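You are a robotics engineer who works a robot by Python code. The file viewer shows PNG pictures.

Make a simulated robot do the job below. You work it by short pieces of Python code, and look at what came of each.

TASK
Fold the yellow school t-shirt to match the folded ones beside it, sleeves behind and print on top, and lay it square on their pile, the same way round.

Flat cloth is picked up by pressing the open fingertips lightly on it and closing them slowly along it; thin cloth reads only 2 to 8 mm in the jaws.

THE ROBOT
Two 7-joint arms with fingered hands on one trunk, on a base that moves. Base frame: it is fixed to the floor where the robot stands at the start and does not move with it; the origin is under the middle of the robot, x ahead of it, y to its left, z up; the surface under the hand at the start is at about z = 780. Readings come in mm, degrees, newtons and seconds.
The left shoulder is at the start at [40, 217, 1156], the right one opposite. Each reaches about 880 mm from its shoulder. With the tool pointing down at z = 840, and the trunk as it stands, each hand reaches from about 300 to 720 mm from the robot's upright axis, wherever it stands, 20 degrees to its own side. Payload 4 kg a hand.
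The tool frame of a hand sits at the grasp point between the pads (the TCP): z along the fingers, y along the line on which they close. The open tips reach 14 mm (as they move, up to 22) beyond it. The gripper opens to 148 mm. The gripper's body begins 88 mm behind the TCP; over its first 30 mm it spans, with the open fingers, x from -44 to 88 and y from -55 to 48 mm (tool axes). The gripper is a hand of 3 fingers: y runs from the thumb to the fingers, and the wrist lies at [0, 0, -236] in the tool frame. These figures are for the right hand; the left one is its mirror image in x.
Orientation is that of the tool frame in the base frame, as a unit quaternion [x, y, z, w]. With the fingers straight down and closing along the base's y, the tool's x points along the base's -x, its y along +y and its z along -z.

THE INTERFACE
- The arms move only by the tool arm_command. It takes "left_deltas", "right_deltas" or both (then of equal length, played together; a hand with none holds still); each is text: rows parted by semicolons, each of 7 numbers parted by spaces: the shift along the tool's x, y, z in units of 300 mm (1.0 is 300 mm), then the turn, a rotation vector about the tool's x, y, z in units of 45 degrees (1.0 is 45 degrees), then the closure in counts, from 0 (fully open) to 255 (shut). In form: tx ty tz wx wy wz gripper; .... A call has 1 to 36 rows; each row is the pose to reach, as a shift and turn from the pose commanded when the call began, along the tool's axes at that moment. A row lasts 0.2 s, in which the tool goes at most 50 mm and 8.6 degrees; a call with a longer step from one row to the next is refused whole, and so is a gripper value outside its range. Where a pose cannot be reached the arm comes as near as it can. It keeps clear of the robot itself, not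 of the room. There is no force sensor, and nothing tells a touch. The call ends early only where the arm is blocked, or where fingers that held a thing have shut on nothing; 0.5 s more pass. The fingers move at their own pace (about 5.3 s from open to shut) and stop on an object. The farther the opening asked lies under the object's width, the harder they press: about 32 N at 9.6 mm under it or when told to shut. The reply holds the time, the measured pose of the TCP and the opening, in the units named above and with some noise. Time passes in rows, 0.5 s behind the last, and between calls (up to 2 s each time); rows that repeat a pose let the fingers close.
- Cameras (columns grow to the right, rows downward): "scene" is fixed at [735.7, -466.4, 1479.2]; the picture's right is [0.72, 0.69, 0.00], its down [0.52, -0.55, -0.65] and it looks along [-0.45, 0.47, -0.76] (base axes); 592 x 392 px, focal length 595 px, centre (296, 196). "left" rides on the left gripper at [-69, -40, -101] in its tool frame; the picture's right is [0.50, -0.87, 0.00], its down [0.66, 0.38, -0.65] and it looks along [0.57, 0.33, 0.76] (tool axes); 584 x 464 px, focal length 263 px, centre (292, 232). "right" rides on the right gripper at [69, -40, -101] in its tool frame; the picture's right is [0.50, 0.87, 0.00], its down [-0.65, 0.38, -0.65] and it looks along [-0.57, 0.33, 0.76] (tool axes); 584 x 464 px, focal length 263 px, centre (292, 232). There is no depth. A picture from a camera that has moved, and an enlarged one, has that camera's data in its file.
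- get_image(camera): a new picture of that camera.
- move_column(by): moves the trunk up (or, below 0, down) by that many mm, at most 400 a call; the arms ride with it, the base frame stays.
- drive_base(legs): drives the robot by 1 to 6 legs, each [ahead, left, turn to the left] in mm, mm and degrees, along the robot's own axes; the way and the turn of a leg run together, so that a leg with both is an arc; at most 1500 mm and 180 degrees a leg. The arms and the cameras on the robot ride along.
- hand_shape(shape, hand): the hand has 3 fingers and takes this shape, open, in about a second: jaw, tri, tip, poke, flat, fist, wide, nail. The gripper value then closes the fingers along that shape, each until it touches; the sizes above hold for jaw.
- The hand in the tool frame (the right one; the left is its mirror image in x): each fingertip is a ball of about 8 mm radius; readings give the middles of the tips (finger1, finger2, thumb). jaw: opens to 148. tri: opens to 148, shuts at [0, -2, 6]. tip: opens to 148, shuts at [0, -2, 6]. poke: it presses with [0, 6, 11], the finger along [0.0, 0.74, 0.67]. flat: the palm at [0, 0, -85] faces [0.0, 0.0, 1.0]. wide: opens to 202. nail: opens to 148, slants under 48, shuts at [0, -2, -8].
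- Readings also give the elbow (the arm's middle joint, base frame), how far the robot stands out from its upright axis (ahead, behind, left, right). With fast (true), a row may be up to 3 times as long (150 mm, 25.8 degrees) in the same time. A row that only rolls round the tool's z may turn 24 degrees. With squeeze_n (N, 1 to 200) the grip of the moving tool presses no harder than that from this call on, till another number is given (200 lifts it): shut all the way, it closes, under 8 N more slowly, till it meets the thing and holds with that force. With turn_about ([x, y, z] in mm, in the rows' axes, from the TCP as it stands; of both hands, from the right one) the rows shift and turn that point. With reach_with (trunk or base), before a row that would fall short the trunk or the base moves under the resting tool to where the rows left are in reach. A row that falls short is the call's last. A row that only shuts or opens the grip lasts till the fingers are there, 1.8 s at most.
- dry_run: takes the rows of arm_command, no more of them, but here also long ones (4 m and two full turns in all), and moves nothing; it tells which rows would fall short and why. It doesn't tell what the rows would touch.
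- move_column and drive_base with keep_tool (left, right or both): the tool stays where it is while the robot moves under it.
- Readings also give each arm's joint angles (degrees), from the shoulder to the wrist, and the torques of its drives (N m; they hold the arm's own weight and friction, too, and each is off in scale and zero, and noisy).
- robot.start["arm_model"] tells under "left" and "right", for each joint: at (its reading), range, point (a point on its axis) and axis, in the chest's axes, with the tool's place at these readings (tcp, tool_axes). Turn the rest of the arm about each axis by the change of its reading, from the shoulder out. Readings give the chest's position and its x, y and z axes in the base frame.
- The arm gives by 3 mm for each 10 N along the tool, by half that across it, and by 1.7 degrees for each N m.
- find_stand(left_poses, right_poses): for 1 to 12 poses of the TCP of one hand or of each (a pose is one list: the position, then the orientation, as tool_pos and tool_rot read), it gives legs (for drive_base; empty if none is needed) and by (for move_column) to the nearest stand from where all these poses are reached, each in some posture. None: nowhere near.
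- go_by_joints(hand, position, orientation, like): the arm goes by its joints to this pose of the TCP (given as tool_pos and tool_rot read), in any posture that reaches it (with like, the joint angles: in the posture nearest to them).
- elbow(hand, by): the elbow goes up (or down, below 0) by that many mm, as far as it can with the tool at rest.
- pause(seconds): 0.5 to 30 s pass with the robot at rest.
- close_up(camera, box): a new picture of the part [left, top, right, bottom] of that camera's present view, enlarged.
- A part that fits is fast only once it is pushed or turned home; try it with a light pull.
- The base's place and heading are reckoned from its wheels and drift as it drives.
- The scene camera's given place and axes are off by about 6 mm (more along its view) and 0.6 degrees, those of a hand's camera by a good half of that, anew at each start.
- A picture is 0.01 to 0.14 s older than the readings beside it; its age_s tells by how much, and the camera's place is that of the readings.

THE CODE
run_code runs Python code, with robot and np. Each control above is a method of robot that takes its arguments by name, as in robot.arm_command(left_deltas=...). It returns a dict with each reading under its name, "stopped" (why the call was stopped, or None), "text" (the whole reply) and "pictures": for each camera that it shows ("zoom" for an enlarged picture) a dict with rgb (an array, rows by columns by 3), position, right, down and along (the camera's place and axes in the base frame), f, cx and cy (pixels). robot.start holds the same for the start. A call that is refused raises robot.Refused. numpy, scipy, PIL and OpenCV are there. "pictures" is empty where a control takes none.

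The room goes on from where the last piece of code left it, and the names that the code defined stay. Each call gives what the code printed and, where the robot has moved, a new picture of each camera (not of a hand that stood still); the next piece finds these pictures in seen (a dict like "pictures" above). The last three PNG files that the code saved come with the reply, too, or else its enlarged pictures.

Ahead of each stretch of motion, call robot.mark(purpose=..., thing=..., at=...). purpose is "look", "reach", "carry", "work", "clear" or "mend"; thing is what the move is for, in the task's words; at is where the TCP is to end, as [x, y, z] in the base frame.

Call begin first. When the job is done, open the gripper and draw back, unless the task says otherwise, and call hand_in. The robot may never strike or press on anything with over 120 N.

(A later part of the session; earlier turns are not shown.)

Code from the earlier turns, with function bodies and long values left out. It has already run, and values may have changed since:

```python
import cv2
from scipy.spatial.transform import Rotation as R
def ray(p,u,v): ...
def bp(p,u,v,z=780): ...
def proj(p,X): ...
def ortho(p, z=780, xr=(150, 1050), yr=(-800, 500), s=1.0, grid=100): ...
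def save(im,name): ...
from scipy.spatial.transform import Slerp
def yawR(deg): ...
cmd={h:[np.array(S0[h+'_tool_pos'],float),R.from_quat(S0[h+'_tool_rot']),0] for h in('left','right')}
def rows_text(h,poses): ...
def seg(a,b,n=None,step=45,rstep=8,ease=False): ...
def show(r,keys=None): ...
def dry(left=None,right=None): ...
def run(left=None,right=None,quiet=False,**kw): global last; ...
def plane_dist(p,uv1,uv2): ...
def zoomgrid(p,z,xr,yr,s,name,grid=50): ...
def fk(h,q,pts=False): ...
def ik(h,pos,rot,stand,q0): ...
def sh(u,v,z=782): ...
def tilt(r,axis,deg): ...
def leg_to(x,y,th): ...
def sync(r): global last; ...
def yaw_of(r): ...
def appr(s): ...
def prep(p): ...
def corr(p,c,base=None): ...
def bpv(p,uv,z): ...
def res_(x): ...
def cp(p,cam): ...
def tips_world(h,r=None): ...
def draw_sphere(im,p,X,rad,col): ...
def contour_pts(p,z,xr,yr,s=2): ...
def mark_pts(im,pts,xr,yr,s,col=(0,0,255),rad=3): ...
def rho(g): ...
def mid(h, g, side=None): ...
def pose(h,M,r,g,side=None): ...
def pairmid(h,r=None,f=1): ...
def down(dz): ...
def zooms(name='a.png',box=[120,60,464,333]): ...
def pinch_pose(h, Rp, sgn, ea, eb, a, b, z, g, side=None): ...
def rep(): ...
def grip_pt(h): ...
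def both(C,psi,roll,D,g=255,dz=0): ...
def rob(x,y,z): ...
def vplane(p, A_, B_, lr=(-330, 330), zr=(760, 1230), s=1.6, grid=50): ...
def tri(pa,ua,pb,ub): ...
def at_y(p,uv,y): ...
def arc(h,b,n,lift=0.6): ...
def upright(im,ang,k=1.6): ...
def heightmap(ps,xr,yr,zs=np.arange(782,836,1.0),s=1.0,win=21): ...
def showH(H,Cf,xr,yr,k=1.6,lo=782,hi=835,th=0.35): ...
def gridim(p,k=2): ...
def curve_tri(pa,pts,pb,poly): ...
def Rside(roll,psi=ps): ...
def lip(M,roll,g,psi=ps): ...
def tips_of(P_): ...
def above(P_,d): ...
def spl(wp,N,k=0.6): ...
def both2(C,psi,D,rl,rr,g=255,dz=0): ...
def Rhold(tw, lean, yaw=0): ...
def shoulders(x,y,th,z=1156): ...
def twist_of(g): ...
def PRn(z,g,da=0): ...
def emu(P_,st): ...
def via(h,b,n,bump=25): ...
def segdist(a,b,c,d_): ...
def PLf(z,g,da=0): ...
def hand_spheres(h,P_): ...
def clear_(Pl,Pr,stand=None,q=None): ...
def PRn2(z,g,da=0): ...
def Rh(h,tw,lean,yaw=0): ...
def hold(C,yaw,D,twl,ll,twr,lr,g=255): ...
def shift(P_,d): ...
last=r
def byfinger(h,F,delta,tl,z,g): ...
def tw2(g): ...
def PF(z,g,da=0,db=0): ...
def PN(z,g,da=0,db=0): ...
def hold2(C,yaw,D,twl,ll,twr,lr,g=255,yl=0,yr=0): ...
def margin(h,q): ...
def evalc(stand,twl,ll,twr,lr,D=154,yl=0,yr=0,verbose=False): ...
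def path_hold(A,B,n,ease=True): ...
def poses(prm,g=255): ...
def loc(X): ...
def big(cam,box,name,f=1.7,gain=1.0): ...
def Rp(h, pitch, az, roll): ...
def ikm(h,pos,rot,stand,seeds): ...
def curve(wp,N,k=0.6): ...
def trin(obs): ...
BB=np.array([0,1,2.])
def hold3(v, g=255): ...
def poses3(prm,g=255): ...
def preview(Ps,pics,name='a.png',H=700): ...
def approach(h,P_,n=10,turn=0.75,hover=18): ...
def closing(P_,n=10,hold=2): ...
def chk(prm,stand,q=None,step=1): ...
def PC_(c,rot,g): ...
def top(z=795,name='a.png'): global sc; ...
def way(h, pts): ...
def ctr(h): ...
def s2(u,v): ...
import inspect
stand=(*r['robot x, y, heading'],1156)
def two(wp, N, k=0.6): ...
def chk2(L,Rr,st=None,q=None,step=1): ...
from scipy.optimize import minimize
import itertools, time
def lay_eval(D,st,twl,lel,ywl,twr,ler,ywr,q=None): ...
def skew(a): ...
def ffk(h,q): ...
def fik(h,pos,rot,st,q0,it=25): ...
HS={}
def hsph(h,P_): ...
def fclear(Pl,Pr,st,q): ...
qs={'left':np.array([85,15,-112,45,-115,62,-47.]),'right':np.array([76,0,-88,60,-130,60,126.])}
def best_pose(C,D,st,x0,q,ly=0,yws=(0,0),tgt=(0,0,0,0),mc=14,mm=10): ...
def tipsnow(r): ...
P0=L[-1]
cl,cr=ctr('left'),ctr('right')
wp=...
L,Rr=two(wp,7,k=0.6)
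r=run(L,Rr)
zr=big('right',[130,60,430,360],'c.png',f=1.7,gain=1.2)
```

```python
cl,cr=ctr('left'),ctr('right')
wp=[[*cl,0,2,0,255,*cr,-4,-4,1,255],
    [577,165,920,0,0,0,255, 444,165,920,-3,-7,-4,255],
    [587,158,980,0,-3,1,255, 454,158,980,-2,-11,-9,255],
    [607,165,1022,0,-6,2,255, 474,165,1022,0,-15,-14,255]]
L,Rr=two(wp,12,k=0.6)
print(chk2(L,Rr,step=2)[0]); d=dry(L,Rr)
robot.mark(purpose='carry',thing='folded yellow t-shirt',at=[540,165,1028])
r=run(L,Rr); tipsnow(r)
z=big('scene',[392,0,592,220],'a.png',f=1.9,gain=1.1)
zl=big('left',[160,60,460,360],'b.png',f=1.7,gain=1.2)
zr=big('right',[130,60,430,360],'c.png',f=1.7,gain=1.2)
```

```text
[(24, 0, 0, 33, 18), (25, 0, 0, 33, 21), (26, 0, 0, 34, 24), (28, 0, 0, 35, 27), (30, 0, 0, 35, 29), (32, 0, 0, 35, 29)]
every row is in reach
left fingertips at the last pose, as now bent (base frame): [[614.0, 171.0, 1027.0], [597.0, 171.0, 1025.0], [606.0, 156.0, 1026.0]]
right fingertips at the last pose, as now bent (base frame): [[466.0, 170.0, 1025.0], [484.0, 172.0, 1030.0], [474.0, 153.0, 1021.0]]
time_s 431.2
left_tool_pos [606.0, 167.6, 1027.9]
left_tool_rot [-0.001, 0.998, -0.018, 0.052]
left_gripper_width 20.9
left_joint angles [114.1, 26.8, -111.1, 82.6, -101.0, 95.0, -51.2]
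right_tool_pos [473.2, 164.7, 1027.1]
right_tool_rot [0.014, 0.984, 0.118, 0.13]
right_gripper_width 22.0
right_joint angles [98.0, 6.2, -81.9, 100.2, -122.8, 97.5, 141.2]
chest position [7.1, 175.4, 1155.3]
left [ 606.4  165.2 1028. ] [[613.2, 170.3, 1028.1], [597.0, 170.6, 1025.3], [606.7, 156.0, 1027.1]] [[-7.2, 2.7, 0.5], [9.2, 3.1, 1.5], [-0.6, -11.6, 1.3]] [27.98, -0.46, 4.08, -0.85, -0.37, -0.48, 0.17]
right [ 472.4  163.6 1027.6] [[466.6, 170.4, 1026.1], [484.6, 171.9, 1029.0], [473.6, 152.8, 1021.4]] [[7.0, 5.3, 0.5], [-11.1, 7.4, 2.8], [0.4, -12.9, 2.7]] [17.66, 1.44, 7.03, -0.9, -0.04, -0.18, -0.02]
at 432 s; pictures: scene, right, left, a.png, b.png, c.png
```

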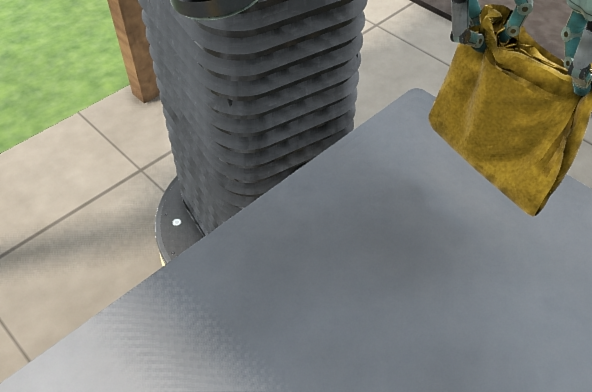

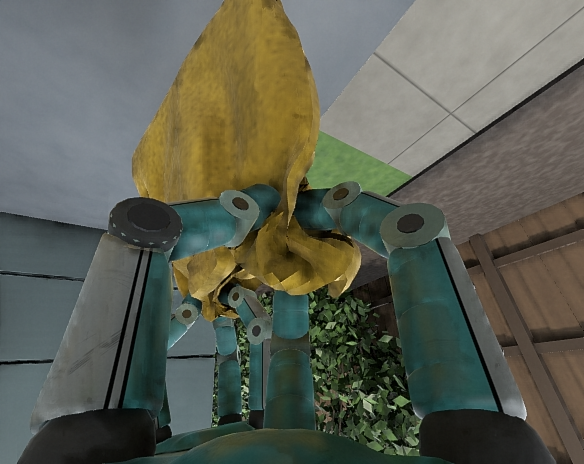

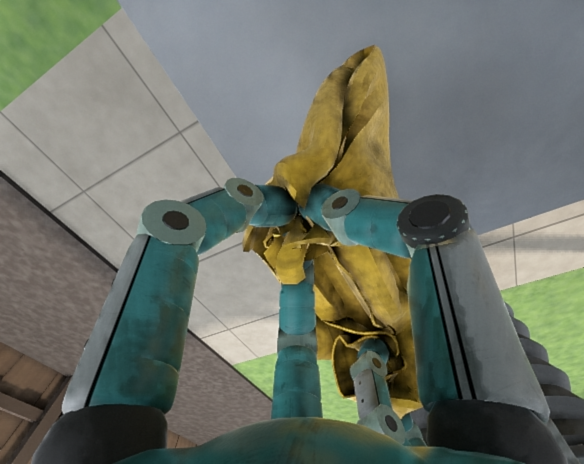

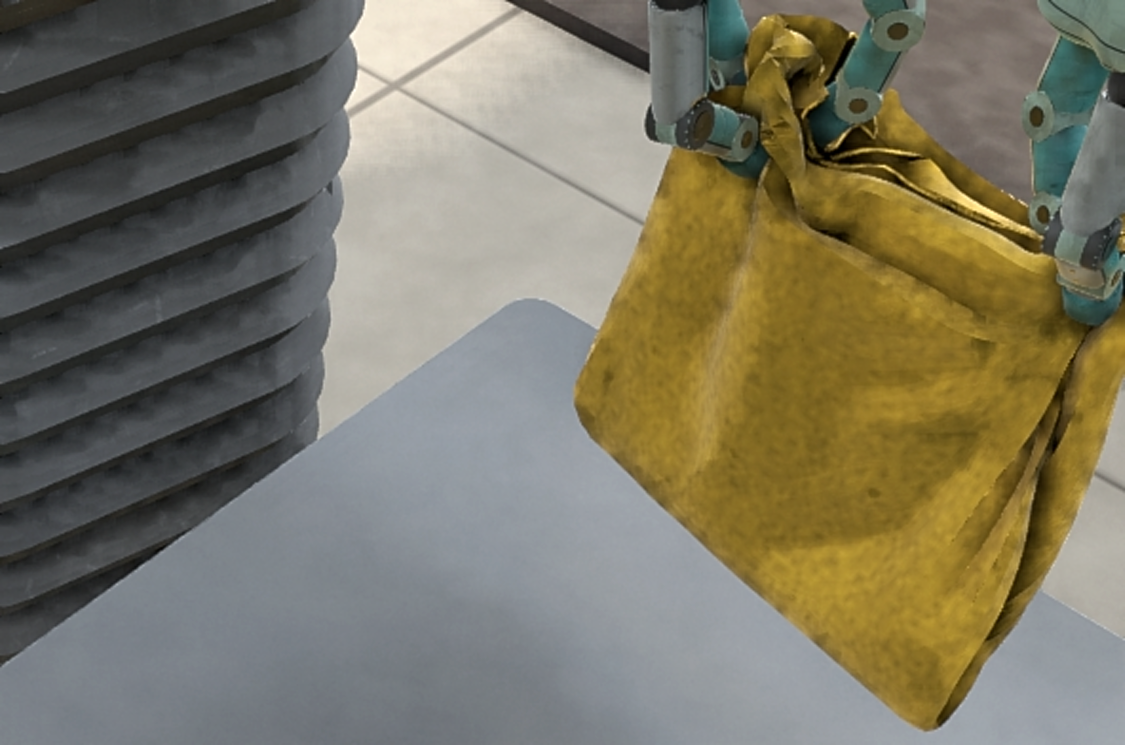

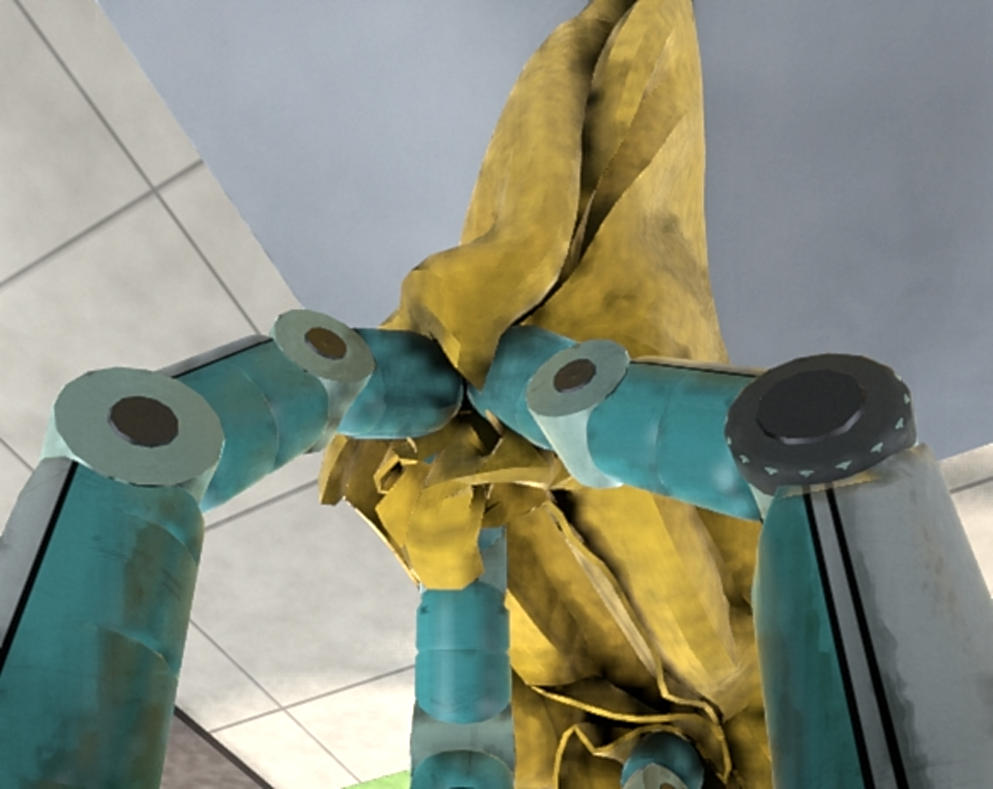

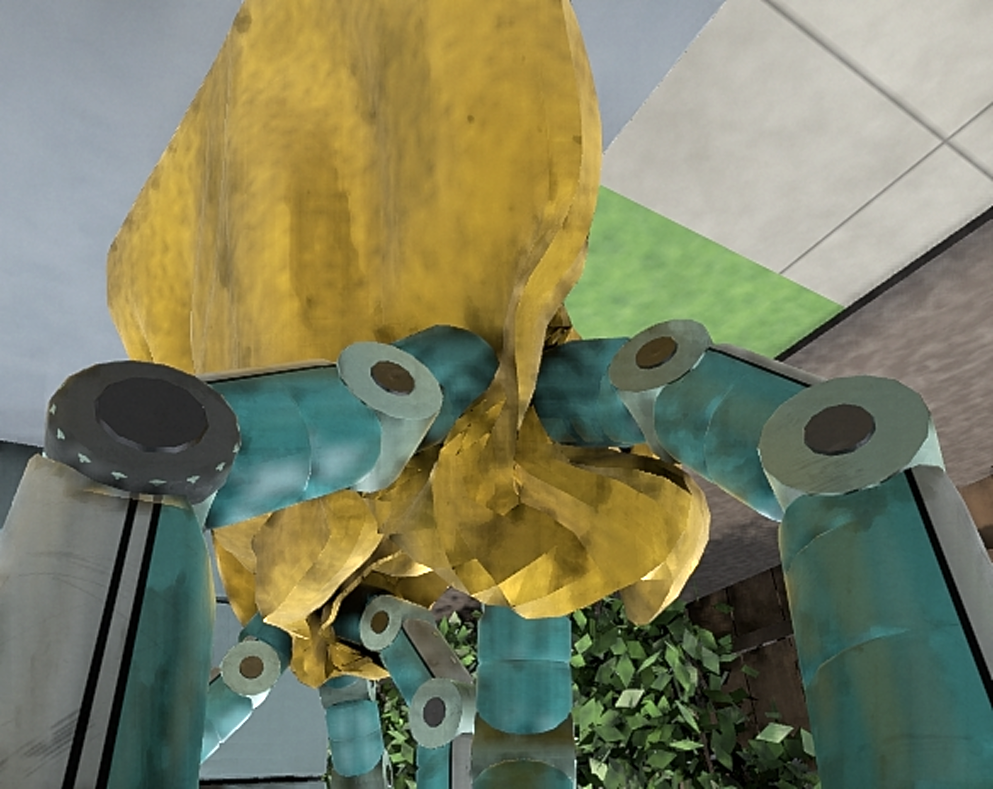

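```python
pl=cp(seen['left'],'left'); pr=cp(seen['right'],'right')
zc=dict(z); zc['position']=np.array(z['position'])+[3,0.5,0]
print('far bottom',trin([(zc,(935,728)),(pl,(377,45)),(pr,(133,175))]))
def ony(p,u,y):
    d=ray(p,*u); o=np.array(p['position']); return (o+d*(y-o[1])/d[1]).round()
for y in(150,160,170): print(y,ony(zc,(935,728),y),ony(zc,(580,415),y),ony(zc,(670,152),y))
save(vplane.__doc__ and np.zeros((2,2,3),np.uint8) or np.zeros((2,2,3),np.uint8),'x.png') if False else None
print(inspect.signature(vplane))
out=[]
for cz in(1100,1156):
  for sy in(-650,-680,-710):
    for th in(-22,-19,-16):
        st=(5,sy,th,cz); row=[]; tot=0
        for C,x0 in(([747,-615,1020],[25,10,40,-45]),([747,-780,845],[35,30,40,-30])):
            x,sv,(c,o,ml,mr)=best_pose(C,133,st,np.array(x0,float),qs); tot+=sv; row.append((x.round().astype(int).tolist(),round(c),round(ml),round(mr),round(o['lefte']+o['righte'])))
        out.append((round(tot),cz,sy,th,row))
for o in sorted(out,key=lambda o:o[0]): print(o)
```

```text
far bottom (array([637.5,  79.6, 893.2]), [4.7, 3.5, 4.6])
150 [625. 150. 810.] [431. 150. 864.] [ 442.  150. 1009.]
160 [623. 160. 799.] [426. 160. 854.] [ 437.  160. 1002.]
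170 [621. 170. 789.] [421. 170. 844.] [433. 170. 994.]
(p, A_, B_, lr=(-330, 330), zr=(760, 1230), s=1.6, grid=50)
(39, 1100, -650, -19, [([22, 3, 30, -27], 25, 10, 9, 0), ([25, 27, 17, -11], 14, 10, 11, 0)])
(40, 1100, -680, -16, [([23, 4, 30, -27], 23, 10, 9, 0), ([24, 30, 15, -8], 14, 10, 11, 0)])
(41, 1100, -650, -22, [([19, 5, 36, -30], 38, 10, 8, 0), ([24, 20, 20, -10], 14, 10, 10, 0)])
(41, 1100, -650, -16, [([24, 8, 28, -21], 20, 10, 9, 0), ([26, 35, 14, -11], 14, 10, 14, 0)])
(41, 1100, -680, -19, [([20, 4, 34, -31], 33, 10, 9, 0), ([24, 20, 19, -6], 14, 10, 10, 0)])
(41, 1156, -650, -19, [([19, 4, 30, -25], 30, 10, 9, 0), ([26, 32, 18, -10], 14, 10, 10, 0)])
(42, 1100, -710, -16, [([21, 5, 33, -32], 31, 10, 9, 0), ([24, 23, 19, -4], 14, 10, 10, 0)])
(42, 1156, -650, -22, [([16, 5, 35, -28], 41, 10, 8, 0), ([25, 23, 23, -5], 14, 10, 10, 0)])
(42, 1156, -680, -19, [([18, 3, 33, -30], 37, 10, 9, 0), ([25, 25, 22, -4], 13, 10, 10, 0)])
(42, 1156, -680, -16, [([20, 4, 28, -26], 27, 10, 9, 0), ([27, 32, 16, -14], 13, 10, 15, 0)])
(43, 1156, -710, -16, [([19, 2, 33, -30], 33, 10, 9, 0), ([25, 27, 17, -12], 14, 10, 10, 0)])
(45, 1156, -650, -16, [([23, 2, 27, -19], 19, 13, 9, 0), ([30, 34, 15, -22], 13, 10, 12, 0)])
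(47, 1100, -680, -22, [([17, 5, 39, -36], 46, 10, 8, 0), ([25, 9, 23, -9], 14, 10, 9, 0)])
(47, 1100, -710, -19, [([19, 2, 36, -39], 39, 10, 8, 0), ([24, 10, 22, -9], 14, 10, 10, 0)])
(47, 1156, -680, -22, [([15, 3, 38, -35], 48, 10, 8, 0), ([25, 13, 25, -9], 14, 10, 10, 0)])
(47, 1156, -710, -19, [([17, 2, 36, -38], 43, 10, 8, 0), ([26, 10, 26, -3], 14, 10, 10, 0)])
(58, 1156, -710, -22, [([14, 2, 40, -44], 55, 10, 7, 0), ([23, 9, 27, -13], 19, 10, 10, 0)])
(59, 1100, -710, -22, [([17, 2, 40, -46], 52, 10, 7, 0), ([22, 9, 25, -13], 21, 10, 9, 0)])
at 432 s; pictures: none, as the robot has not moved
```

```python
ps=cp(robot.get_image(camera='scene')['pictures']['scene'],'scene'); ps['position']=np.array(ps['position'])+[3,.5,0]
pl=cp(robot.get_image(camera='left')['pictures']['left'],'left'); pr=cp(robot.get_image(camera='right')['pictures']['right'],'right')
def up2(p,f=1.5): return cv2.resize(p['rgb'],None,fx=f,fy=f,interpolation=cv2.INTER_CUBIC)
save(up2(ps,2),'a.png'); save(up2(pl,2),'b.png'); save(up2(pr,2),'c.png')
```

```text
at 432 s; pictures: a.png, b.png, c.png
```

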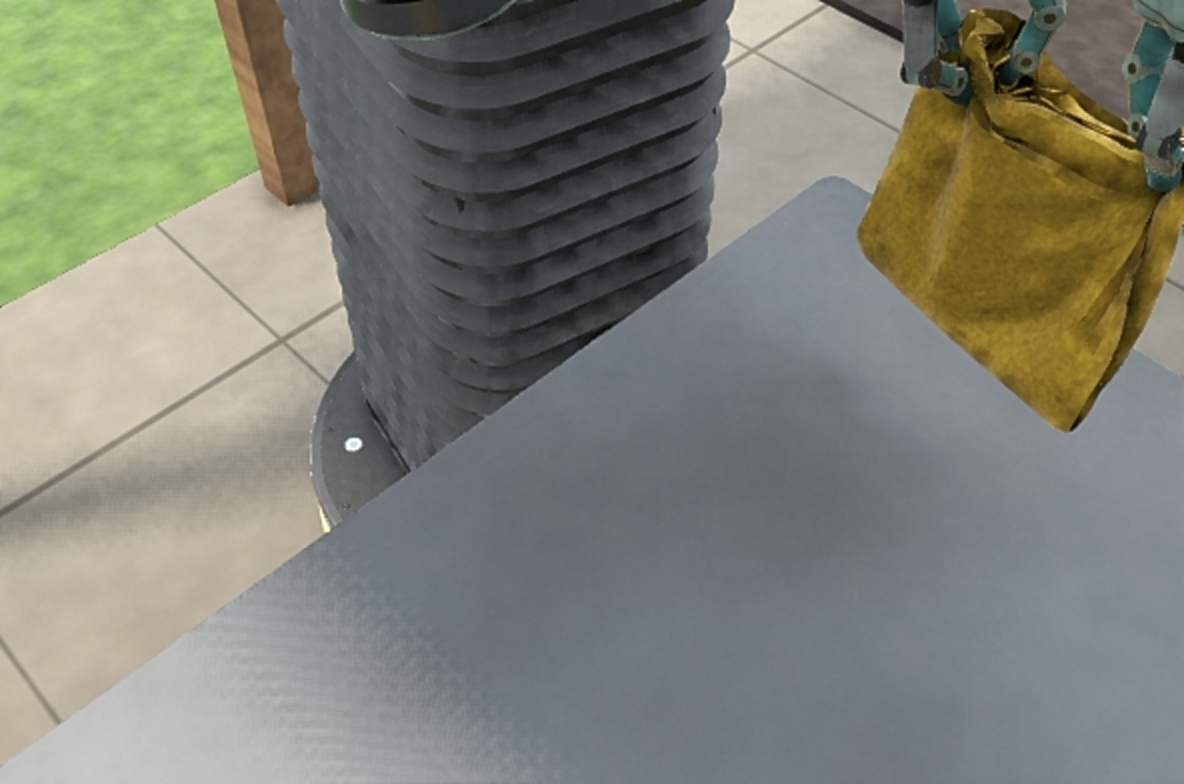

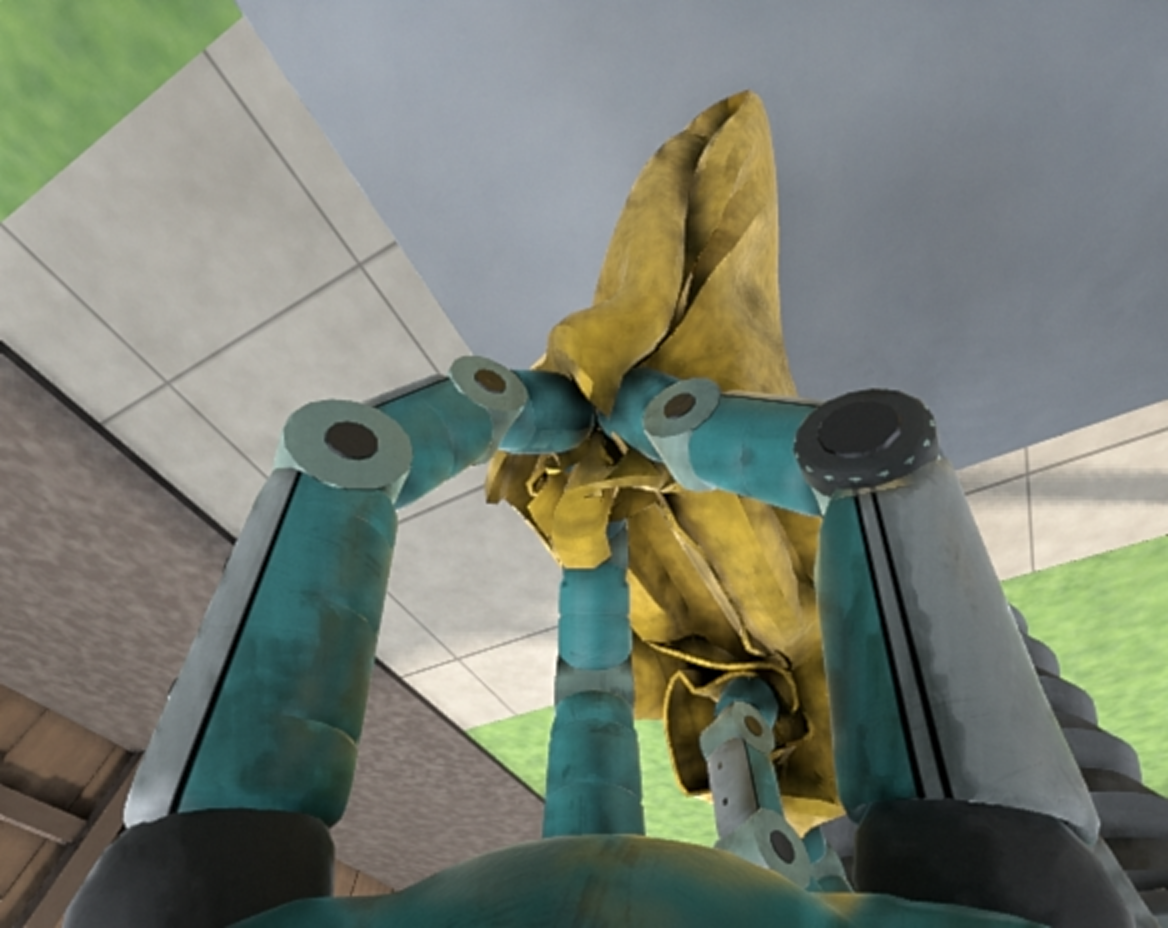

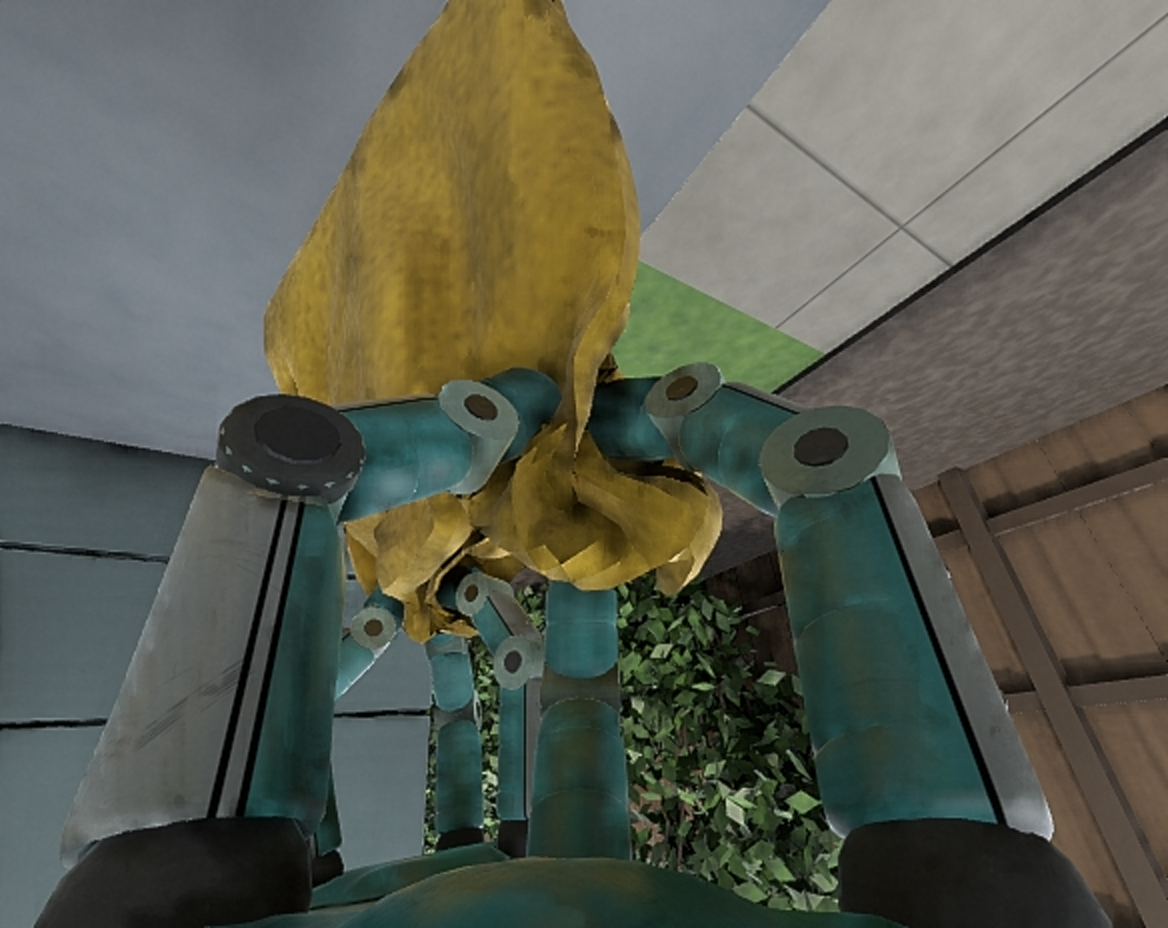

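```python
print(trin([(ps,(535,216)),(pl,(375,45.5))]), trin([(pl,(375,45.5)),(pr,(134,172))]),trin([(ps,(535,216)),(pr,(134,172))]))
# near corner: scene ray against the right camera's outline
for y in(60,80,100,120,140,160):
    X=ony(ps,(430,124),y); print(y,X,proj(pr,X)[0].round(),proj(pl,X)[0].round())
# side view of the far edge in the plane x=625
save(vplane(pl,np.array([628,300,0.]),np.array([628,-100,0.]),lr=(-200,200),zr=(780,1060),s=2.2),'a.png')
```

```text
(array([635.3,  80.2, 883.5]), [1.7, 1.7]) (array([634.9,  82.6, 896.2]), [0.1, 0.1]) (array([639.5,  79.3, 889.1]), [3.7, 3.7])
60 [475.  60. 951.] [65. 23.] [484. 230.]
80 [465.  80. 931.] [128.   4.] [451. 234.]
100 [455. 100. 911.] [181. -12.] [424. 238.]
120 [445. 120. 891.] [226. -26.] [401. 241.]
140 [435. 140. 871.] [264. -37.] [383. 243.]
160 [425. 160. 851.] [297. -47.] [367. 245.]
at 432 s; pictures: a.png
```

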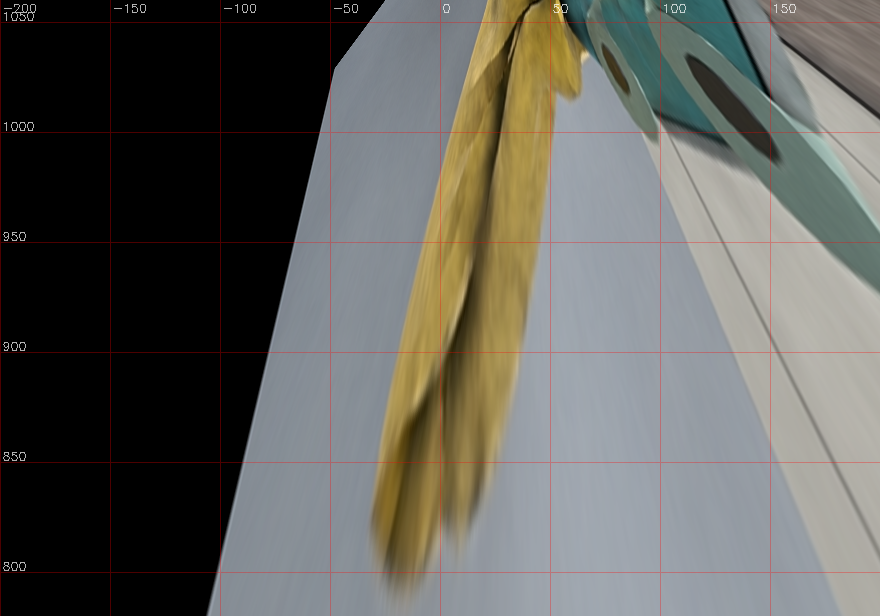

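```python
def best2(C,st,q,tgt,x0s,D=133,yws=(0,0),w=(0.3,1,0.3,0.6),mc=12,mm=8):
    best=None
    def f(x):
        a,b=hold3([*C,0,D,x[0],x[1],yws[0],x[2],x[3],yws[1]]); c,o=fclear(a,b,st,q)
        ml=margin('left',o['left']).copy(); mr=margin('right',o['right']).copy(); ml[3]-=12; mr[3]-=12
        f.o=(c,o,ml.min(),mr.min()); e=o['lefte']+o['righte']
        return max(0,mc-c)**2*.5+max(0,mm-ml.min())**2*.5+max(0,mm-mr.min())**2*.5+20*(e>1)*e**.5+(np.array(w)*(x-np.array(tgt))**2).sum()/100
    for x0 in x0s:
        x0=np.array(x0,float)
        s=minimize(f,x0,method='Nelder-Mead',options=dict(maxfev=220,initial_simplex=np.vstack([x0,x0+8*np.eye(4)]),xatol=.7,fatol=.1)); f(s.x)
        if best is None or s.fun<best[1]: best=(s.x,s.fun,f.o)
    return best
t0=time.time(); out=[]
for cz in(1020,1090,1160):
  for sy in(-700,-750,-800):
    for th in(-26,-19,-12,-5):
        st=(3,sy,th,cz); row=[]; tot=0
        for C,x0s in(([747,-615,975],[[25,-15,40,-50]]),([747,-775,845],[[28,0,35,-25],[32,-25,45,-45]])):
            x,sv,(c,o,ml,mr)=best2(C,st,qs,(10,-45,10,-45),x0s); tot+=sv; row.append((x.round().astype(int).tolist(),round(c),round(ml),round(mr),round(o['lefte']+o['righte']),round(sv)))
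        out.append((round(tot),cz,sy,th,row))
for o in sorted(out,key=lambda o:o[0])[:16]: print(o)
print(time.time()-t0)
```

```text
(13, 1020, -750, -19, [([25, -40, 38, -60], 13, 8, 7, 0, 5), ([36, -32, 47, -39], 12, 8, 18, 0, 8)])
(14, 1090, -750, -19, [([23, -42, 38, -57], 14, 8, 7, 0, 4), ([38, -30, 46, -30], 12, 9, 14, 0, 10)])
(14, 1090, -800, -12, [([26, -40, 30, -55], 12, 11, 8, 0, 3), ([36, -25, 44, -29], 12, 8, 9, 0, 11)])
(15, 1020, -800, -12, [([28, -37, 33, -56], 12, 9, 8, 0, 4), ([34, -21, 44, -46], 12, 8, 11, 0, 11)])
(17, 1160, -750, -19, [([22, -42, 38, -58], 27, 8, 7, 0, 4), ([37, -22, 51, -48], 12, 8, 8, 0, 13)])
(17, 1160, -800, -12, [([26, -42, 31, -55], 12, 9, 8, 0, 3), ([37, -19, 48, -56], 12, 8, 9, 0, 14)])
(18, 1090, -700, -26, [([21, -38, 45, -61], 40, 8, 6, 0, 9), ([37, -30, 46, -35], 12, 8, 21, 0, 9)])
(18, 1090, -700, -19, [([27, -37, 28, -52], 12, 11, 10, 0, 3), ([38, -17, 50, -56], 12, 8, 20, 0, 16)])
(19, 1020, -700, -26, [([25, -36, 45, -63], 32, 8, 5, 0, 11), ([36, -32, 46, -39], 12, 8, 22, 0, 8)])
(19, 1020, -700, -19, [([28, -35, 37, -52], 12, 9, 12, 0, 4), ([38, -18, 49, -54], 12, 8, 18, 0, 15)])
(21, 1020, -750, -12, [([31, -37, 41, -55], 12, 9, 11, 0, 5), ([38, -17, 48, -59], 12, 8, 8, 0, 16)])
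(21, 1090, -750, -12, [([28, -36, 35, -50], 14, 8, 15, 0, 4), ([37, -12, 39, -62], 12, 8, 36, 0, 17)])
(21, 1160, -700, -19, [([25, -37, 27, -49], 12, 8, 9, 0, 2), ([40, -13, 54, -52], 12, 8, 11, 0, 19)])
(22, 1160, -700, -26, [([20, -40, 49, -59], 45, 8, 5, 0, 10), ([34, -19, 38, -56], 12, 8, 16, 0, 12)])
(23, 1160, -750, -12, [([28, -37, 30, -51], 12, 8, 15, 0, 3), ([41, -11, 49, -61], 12, 8, 14, 0, 20)])
(25, 1090, -800, -5, [([31, -30, 37, -47], 12, 9, 11, 0, 6), ([40, -14, 39, -70], 12, 8, 24, 0, 19)])
34.559537410736084
at 432 s; pictures: none, as the robot has not moved
```

```python
layC=[[747,-565,1000],[747,-600,967],[747,-650,955],[747,-700,922],[747,-742,878],[747,-770,845]]
for st in[(3,-720,-19,1070),(3,-750,-16,1070),(3,-735,-19,1070)]:
    x0=[25,-38,40,-58]; q=qs; print(st)
    for C in layC:
        x,sv,(c,o,ml,mr)=best2(C,st,q,(10,-45,10,-50),[x0],mc=15,mm=8); x0=x; q={'left':o['left'],'right':o['right']}
        print(C,x.round(),round(c),round(ml),round(mr),round(o['lefte']+o['righte']),o['left'].round(),o['right'].round())
```

```text
(3, -720, -19, 1070)
[747, -565, 1000] [ 23. -41.  41. -67.] 31 8 6 0 [ 107.   10. -139.   26. -118.  101.  -99.] [  75.  -17.  -63.   59. -134.   42.  157.]
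[747, -600, 967] [ 24. -42.  30. -60.] 18 8 8 0 [ 102.    5. -139.   22. -119.  100.  -97.] [  79.  -15.  -64.   49. -108.   50.  126.]
[747, -650, 955] [ 28. -38.  33. -54.] 15 10 15 0 [ 102.    3. -137.   24. -118.   96.  -90.] [  79.   -8.  -69.   59. -115.   50.  134.]
[747, -700, 922] [ 30. -28.  36. -61.] 15 9 22 0 [  99.    1. -133.   23. -113.   90.  -82.] [  71.   -1.  -65.   65. -113.   44.  133.]
[747, -742, 878] [ 32. -22.  43. -49.] 15 8 25 0 [  95.   -1. -129.   22. -113.   82.  -74.] [  71.    4.  -73.   73. -132.   44.  147.]
[747, -770, 845] [ 36. -20.  46. -59.] 15 8 26 0 [  92.   -2. -129.   22. -114.   76.  -66.] [  62.    8.  -69.   73. -127.   32.  146.]
(3, -750, -16, 1070)
[747, -565, 1000] [ 24. -43.  39. -68.] 28 8 5 0 [ 106.    8. -139.   25. -119.   98. -100.] [  75.  -18.  -62.   57. -133.   41.  157.]
[747, -600, 967] [ 25. -41.  33. -54.] 16 9 8 0 [ 103.    6. -138.   27. -119.   96.  -94.] [  81.  -15.  -68.   53. -120.   51.  139.]
[747, -650, 955] [ 28. -36.  33. -50.] 15 12 14 0 [ 103.    4. -135.   26. -117.   93.  -89.] [  81.   -9.  -70.   60. -122.   54.  140.]
[747, -700, 922] [ 32. -36.  41. -49.] 15 8 18 0 [  98.   -2. -135.   22. -118.   90.  -84.] [  77.   -0.  -74.   72. -136.   50.  154.]
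[747, -742, 878] [ 33. -26.  46. -53.] 15 8 9 0 [  95.   -3. -130.   22. -115.   82.  -75.] [  68.    6.  -72.   78. -146.   42.  163.]
[747, -770, 845] [ 35. -22.  47. -59.] 15 8 11 0 [  92.   -3. -128.   22. -115.   76.  -68.] [  62.    9.  -71.   76. -140.   32.  161.]
(3, -735, -19, 1070)
[747, -565, 1000] [ 22. -40.  41. -70.] 34 8 3 0 [ 107.   11. -139.   26. -118.  101. -100.] [  74.  -20.  -62.   57. -134.   39.  158.]
[747, -600, 967] [ 23. -41.  35. -61.] 26 8 7 0 [ 103.    7. -139.   23. -118.  100.  -98.] [  77.  -16.  -65.   55. -119.   45.  140.]
[747, -650, 955] [ 26. -38.  32. -53.] 15 8 12 0 [ 101.    4. -137.   22. -117.   97.  -92.] [  80.  -11.  -67.   55. -114.   53.  131.]
[747, -700, 922] [ 29. -32.  37. -58.] 15 8 21 0 [  99.    1. -135.   22. -115.   91.  -85.] [  72.   -2.  -67.   65. -119.   45.  137.]
[747, -742, 878] [ 32. -27.  42. -58.] 15 8 26 0 [  95.   -1. -132.   22. -115.   84.  -75.] [  66.    3.  -67.   71. -126.   39.  143.]
[747, -770, 845] [ 36. -25.  47. -62.] 15 8 24 0 [  91.   -3. -131.   22. -116.   79.  -68.] [  59.    6.  -64.   73. -132.   32.  148.]
at 432 s; pictures: none, as the robot has not moved
```

```python
def envclear(h,P_,ztop=817):
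    a,r_=hsph(h,P_); loc=HS[(h,int(P_[2]))][0]; m=loc[:,2]<-12
    a,r_=a[m],r_[m]
    dx=np.maximum(np.maximum(645-a[:,0],a[:,0]-848),0); dy=np.maximum(np.maximum(-850-a[:,1],a[:,1]+600),0); dz=np.maximum(a[:,2]-ztop,0)
    return round(float((np.sqrt(dx**2+dy**2+dz**2)-r_).min())),round(float((a[:,2]-782-r_).min()))
def evalpath(prm,st,q):
    for v in prm:
        a,b=hold3(v); c,o=fclear(a,b,st,q); q={'left':o['left'],'right':o['right']}
        print(np.round(v[:3]),np.round(v[5:7]),np.round(v[8:10]),'clr',round(c),'err',round(o['lefte']),round(o['righte']),'marg',round(margin('left',o['left']).min()),round(margin('right',o['right']).min()),'env',envclear('left',a),envclear('right',b),o['left'].round(),o['right'].round())
    return q
lay=[[747,-570,1000,0,133,24,-36,0,40,-60,0],[747,-600,967,0,133,25,-36,0,37,-55,0],[747,-650,955,0,133,28,-32,0,37,-49,0],[747,-700,922,0,133,31,-26,0,39,-43,0],[747,-742,878,0,133,33,-20,0,42,-37,0],[747,-770,845,0,133,35,-16,0,43,-32,0]]
for st in[(3,-735,-19,1070),(3,-750,-18,1070),(3,-720,-21,1070)]:
    print(st); evalpath(lay,st,qs)
```

```text
(3, -735, -19, 1070)
[ 747 -570 1000] [ 24 -36] [ 40 -60] clr 28 err 0 0 marg 10 3 env (173, 208) (143, 177) [ 110.   15. -137.   36. -118.   97.  -93.] [  79.  -20.  -65.   55. -133.   46.  154.]
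[ 747 -600  967] [ 25 -36] [ 37 -55] clr 24 err 0 0 marg 11 6 env (139, 174) (116, 151) [ 107.   13. -136.   36. -118.   95.  -88.] [  78.  -17.  -67.   56. -128.   49.  145.]
[ 747 -650  955] [ 28 -32] [ 37 -49] clr 18 err 0 0 marg 14 12 env (129, 164) (110, 145) [ 106.   10. -133.   36. -117.   93.  -82.] [  80.  -11.  -69.   61. -128.   54.  142.]
[ 747 -700  922] [ 31 -26] [ 39 -43] clr 14 err 0 0 marg 18 18 env (99, 134) (82, 117) [ 103.    8. -129.   37. -117.   87.  -73.] [  78.   -5.  -72.   67. -132.   55.  143.]
[ 747 -742  878] [ 33 -20] [ 42 -37] clr 12 err 0 0 marg 21 23 env (57, 92) (43, 74) [  98.    7. -126.   37. -118.   80.  -65.] [  76.   -0.  -76.   71. -139.   54.  145.]
[ 747 -770  845] [ 35 -16] [ 43 -32] clr 8 err 0 0 marg 23 21 env (24, 59) (15, 44) [  95.    5. -124.   36. -119.   75.  -58.] [  74.    2.  -79.   72. -143.   54.  145.]
(3, -750, -18, 1070)
[ 747 -570 1000] [ 24 -36] [ 40 -60] clr 28 err 0 0 marg 11 2 env (173, 208) (143, 177) [ 110.   16. -136.   35. -118.   96.  -94.] [  80.  -21.  -66.   54. -135.   45.  156.]
[ 747 -600  967] [ 25 -36] [ 37 -55] clr 24 err 0 0 marg 11 6 env (139, 174) (116, 151) [ 107.   13. -136.   36. -118.   95.  -88.] [  78.  -17.  -67.   55. -130.   49.  146.]
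[ 747 -650  955] [ 28 -32] [ 37 -49] clr 18 err 0 0 marg 14 12 env (129, 164) (110, 145) [ 106.   11. -133.   37. -118.   92.  -82.] [  79.  -11.  -69.   61. -130.   54.  144.]
[ 747 -700  922] [ 31 -26] [ 39 -43] clr 14 err 0 0 marg 18 18 env (99, 134) (82, 117) [ 103.    9. -129.   39. -118.   86.  -73.] [  78.   -5.  -72.   67. -135.   56.  145.]
[ 747 -742  878] [ 33 -20] [ 42 -37] clr 12 err 0 0 marg 21 22 env (57, 92) (43, 74) [  99.    8. -126.   38. -118.   80.  -64.] [  76.   -1.  -76.   71. -142.   55.  147.]
[ 747 -770  845] [ 35 -16] [ 43 -32] clr 8 err 0 0 marg 23 19 env (24, 59) (15, 44) [  95.    6. -124.   38. -119.   74.  -57.] [  74.    2.  -79.   72. -145.   55.  147.]
(3, -720, -21, 1070)
[ 747 -570 1000] [ 24 -36] [ 40 -60] clr 28 err 0 0 marg 10 3 env (173, 208) (143, 177) [ 112.   17. -137.   38. -118.   98.  -91.] [  79.  -20.  -65.   55. -131.   46.  151.]
[ 747 -600  967] [ 25 -36] [ 37 -55] clr 24 err 0 0 marg 10 6 env (139, 174) (116, 151) [ 108.   14. -137.   38. -119.   96.  -86.] [  78.  -17.  -66.   55. -126.   49.  141.]
[ 747 -650  955] [ 28 -32] [ 37 -49] clr 18 err 0 0 marg 13 11 env (129, 164) (110, 145) [ 107.   11. -134.   38. -118.   93.  -81.] [  79.  -12.  -68.   60. -126.   54.  138.]
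[ 747 -700  922] [ 31 -26] [ 39 -43] clr 14 err 0 0 marg 17 17 env (99, 134) (82, 117) [ 104.   10. -130.   39. -118.   88.  -72.] [  78.   -6.  -72.   65. -130.   55.  139.]
[ 747 -742  878] [ 33 -20] [ 42 -37] clr 12 err 0 0 marg 21 22 env (57, 92) (43, 74) [  99.    8. -126.   37. -118.   81.  -63.] [  75.   -1.  -76.   69. -137.   54.  141.]
[ 747 -770  845] [ 35 -16] [ 43 -32] clr 8 err 0 0 marg 23 24 env (24, 59) (15, 44) [  95.    6. -124.   36. -119.   76.  -57.] [  74.    1.  -78.   70. -140.   53.  141.]
at 432 s; pictures: none, as the robot has not moved
```

```python
ST=(3,-715,-19,1070); dz=1156-ST[3]
def emuz(P_,st=ST): 
    p=emu(P_,st); p[0]=p[0]+[0,0,dz]; return p
carry=[747,-570,1012,0,133,23,-35,0,39,-58,0]
cL,cR=[emuz(p) for p in hold3(carry)]
print(cL[0].round(),cR[0].round())
def blend(a,b,n,k=0.5):
    sl=Slerp([0,1],R.concatenate([a[1],b[1]])); out=[]
    for u in np.arange(1,n+1)/n:
        s_=k*u+(1-k)*(0.5-0.5*np.cos(np.pi*u)); r_=sl(s_)
        c=(a[0]+a[1].apply(BB))*(1-s_)+(b[0]+b[1].apply(BB))*s_
        out.append([c-r_.apply(BB),r_,a[2]+(b[2]-a[2])*s_])
    return out
L=blend(cmd['left'],cL,14); Rr=blend(cmd['right'],cR,14)
q={'left':np.array(last['left_joint angles']),'right':np.array(last['right_joint angles'])}
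for a,b in zip(L,Rr):
    c,o=fclear(a,b,stand,q); q={'left':o['left'],'right':o['right']}; print(round(c),round(o['lefte']),round(o['righte']),round(margin('left',o['left']).min()),round(margin('right',o['right']).min()),round(np.linalg.norm(a[0]+a[1].apply(BB)-b[0]-b[1].apply(BB))),end=' | ')
print(); 
pl_=curve([carry]+lay[1:],18); L2,R2=poses3(pl_)
d=dry(L+[emuz(p) for p in L2],Rr+[emuz(p) for p in R2])
```

```text
[ 799.  364. 1099.] [ 666.  357. 1098.]
33 0 0 34 29 134 | 34 0 0 33 28 134 | 34 0 0 31 27 134 | 35 0 0 29 26 133 | 35 0 0 26 25 133 | 36 0 0 24 23 133 | 37 0 0 21 21 133 | 35 0 0 19 18 133 | 34 0 0 16 16 133 | 32 0 0 14 13 133 | 31 0 0 13 11 133 | 30 0 0 11 9 133 | 30 0 0 11 6 133 | 21 0 0 10 5 133 | 
every row is in reach
left fingertips at the last pose, as now bent (base frame): [[816.0, 169.0, 937.0], [802.0, 171.0, 927.0], [810.0, 156.0, 928.0]]
right fingertips at the last pose, as now bent (base frame): [[672.0, 166.0, 929.0], [687.0, 163.0, 940.0], [679.0, 149.0, 923.0]]
at 432 s; pictures: scene
```

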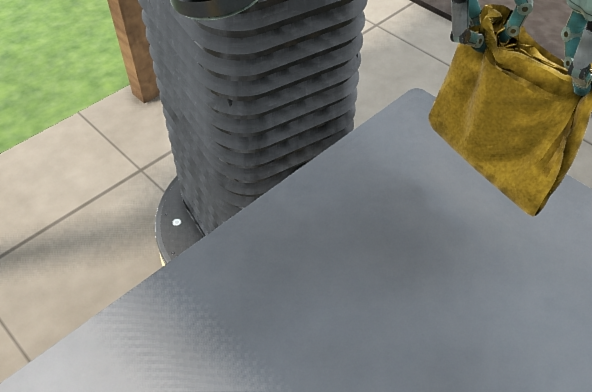

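```python
lg=leg_to(2,-715,-19); print(lg)
robot.mark(purpose='carry',thing='folded yellow t-shirt',at=[545,-755,1028])
r=robot.drive_base(legs=[lg]); print(r['stopped']); sync(r)
show(r,['time','tool_pos','tool_rot','width','angles','chest p','robot x'])
stand=(*r['robot x, y, heading'],1156)
pl=cp(robot.get_image(camera='left')['pictures']['left'],'left'); pr=cp(robot.get_image(camera='right')['pictures']['right'],'right')
save(np.hstack([ortho(p,817,(560,940),(-960,-500),1.6,50) for p in(pl,pr)]),'a.png')
```

```text
[271.3960744943178, -850.0442521414766, -3.0999999999999996]
None
time_s 436.9
left_tool_pos [610.8, -763.1, 1027.2]
left_tool_rot [0.035, 0.998, -0.02, 0.052]
left_gripper_width 20.5
left_joint angles [114.1, 26.8, -111.1, 82.6, -101.1, 94.9, -51.1]
right_tool_pos [478.1, -756.0, 1027.0]
right_tool_rot [0.05, 0.983, 0.113, 0.134]
right_gripper_width 22.0
right_joint angles [98.0, 6.1, -82.0, 100.1, -122.8, 97.5, 141.2]
robot x, y, heading [9.0, -710.7, -20.0]
chest position [13.7, -712.3, 1155.2]
at 437 s; pictures: scene, right, left, a.png
```

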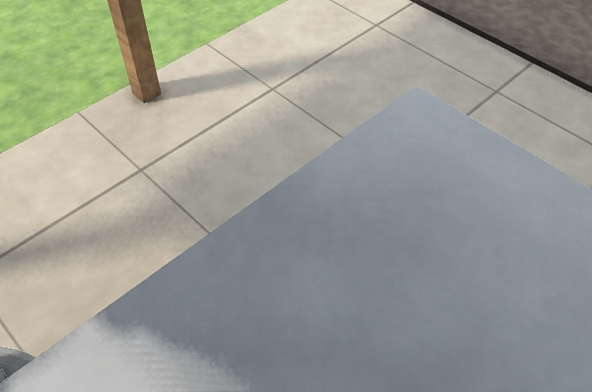

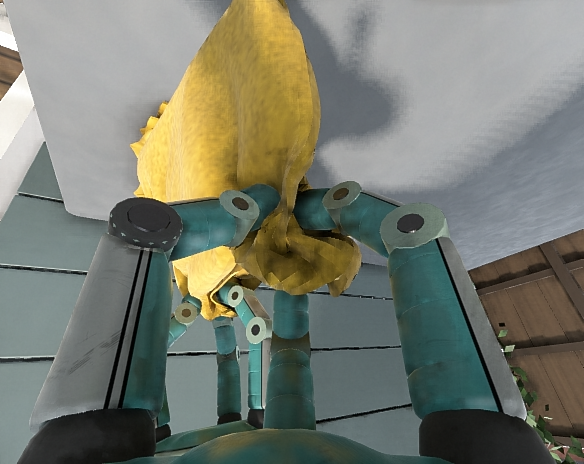

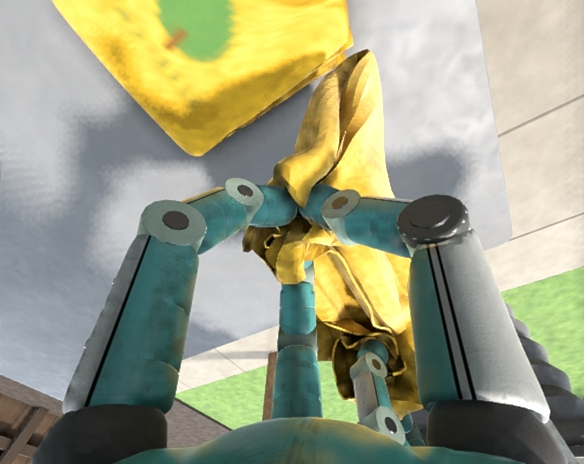

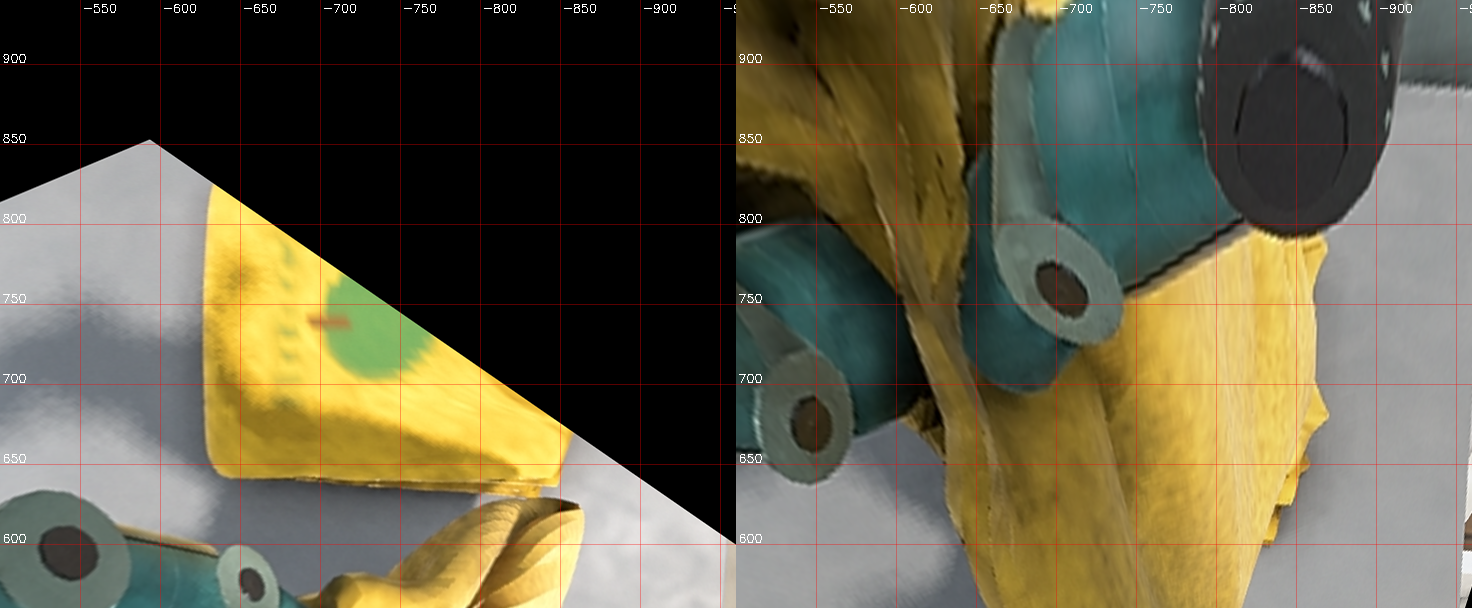

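```python
zl=big('left',[40,0,380,170],'x.png',f=1.0)
save(ortho(zl,815,(600,870),(-890,-590),3.6,25),'a.png')
save(np.hstack([ortho(p,782,(200,1100),(-1100,-300),0.85,50) for p in(pl,pr)]),'b.png')
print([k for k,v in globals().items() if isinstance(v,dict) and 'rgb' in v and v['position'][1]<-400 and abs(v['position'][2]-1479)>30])
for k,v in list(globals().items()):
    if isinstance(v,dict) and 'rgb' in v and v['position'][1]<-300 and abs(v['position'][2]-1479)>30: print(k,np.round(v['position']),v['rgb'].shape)
import glob; print(glob.glob('*.png'))
```

```text
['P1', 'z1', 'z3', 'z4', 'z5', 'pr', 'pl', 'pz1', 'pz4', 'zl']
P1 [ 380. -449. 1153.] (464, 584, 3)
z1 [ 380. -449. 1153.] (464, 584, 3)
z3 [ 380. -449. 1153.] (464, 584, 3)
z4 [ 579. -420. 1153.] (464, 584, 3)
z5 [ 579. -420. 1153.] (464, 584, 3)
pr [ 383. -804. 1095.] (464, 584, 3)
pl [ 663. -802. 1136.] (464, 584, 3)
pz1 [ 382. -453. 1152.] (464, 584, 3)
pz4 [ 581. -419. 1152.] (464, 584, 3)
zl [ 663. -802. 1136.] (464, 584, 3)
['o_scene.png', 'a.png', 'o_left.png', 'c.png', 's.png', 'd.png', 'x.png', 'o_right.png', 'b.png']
at 438 s; pictures: x.png, a.png, b.png
```

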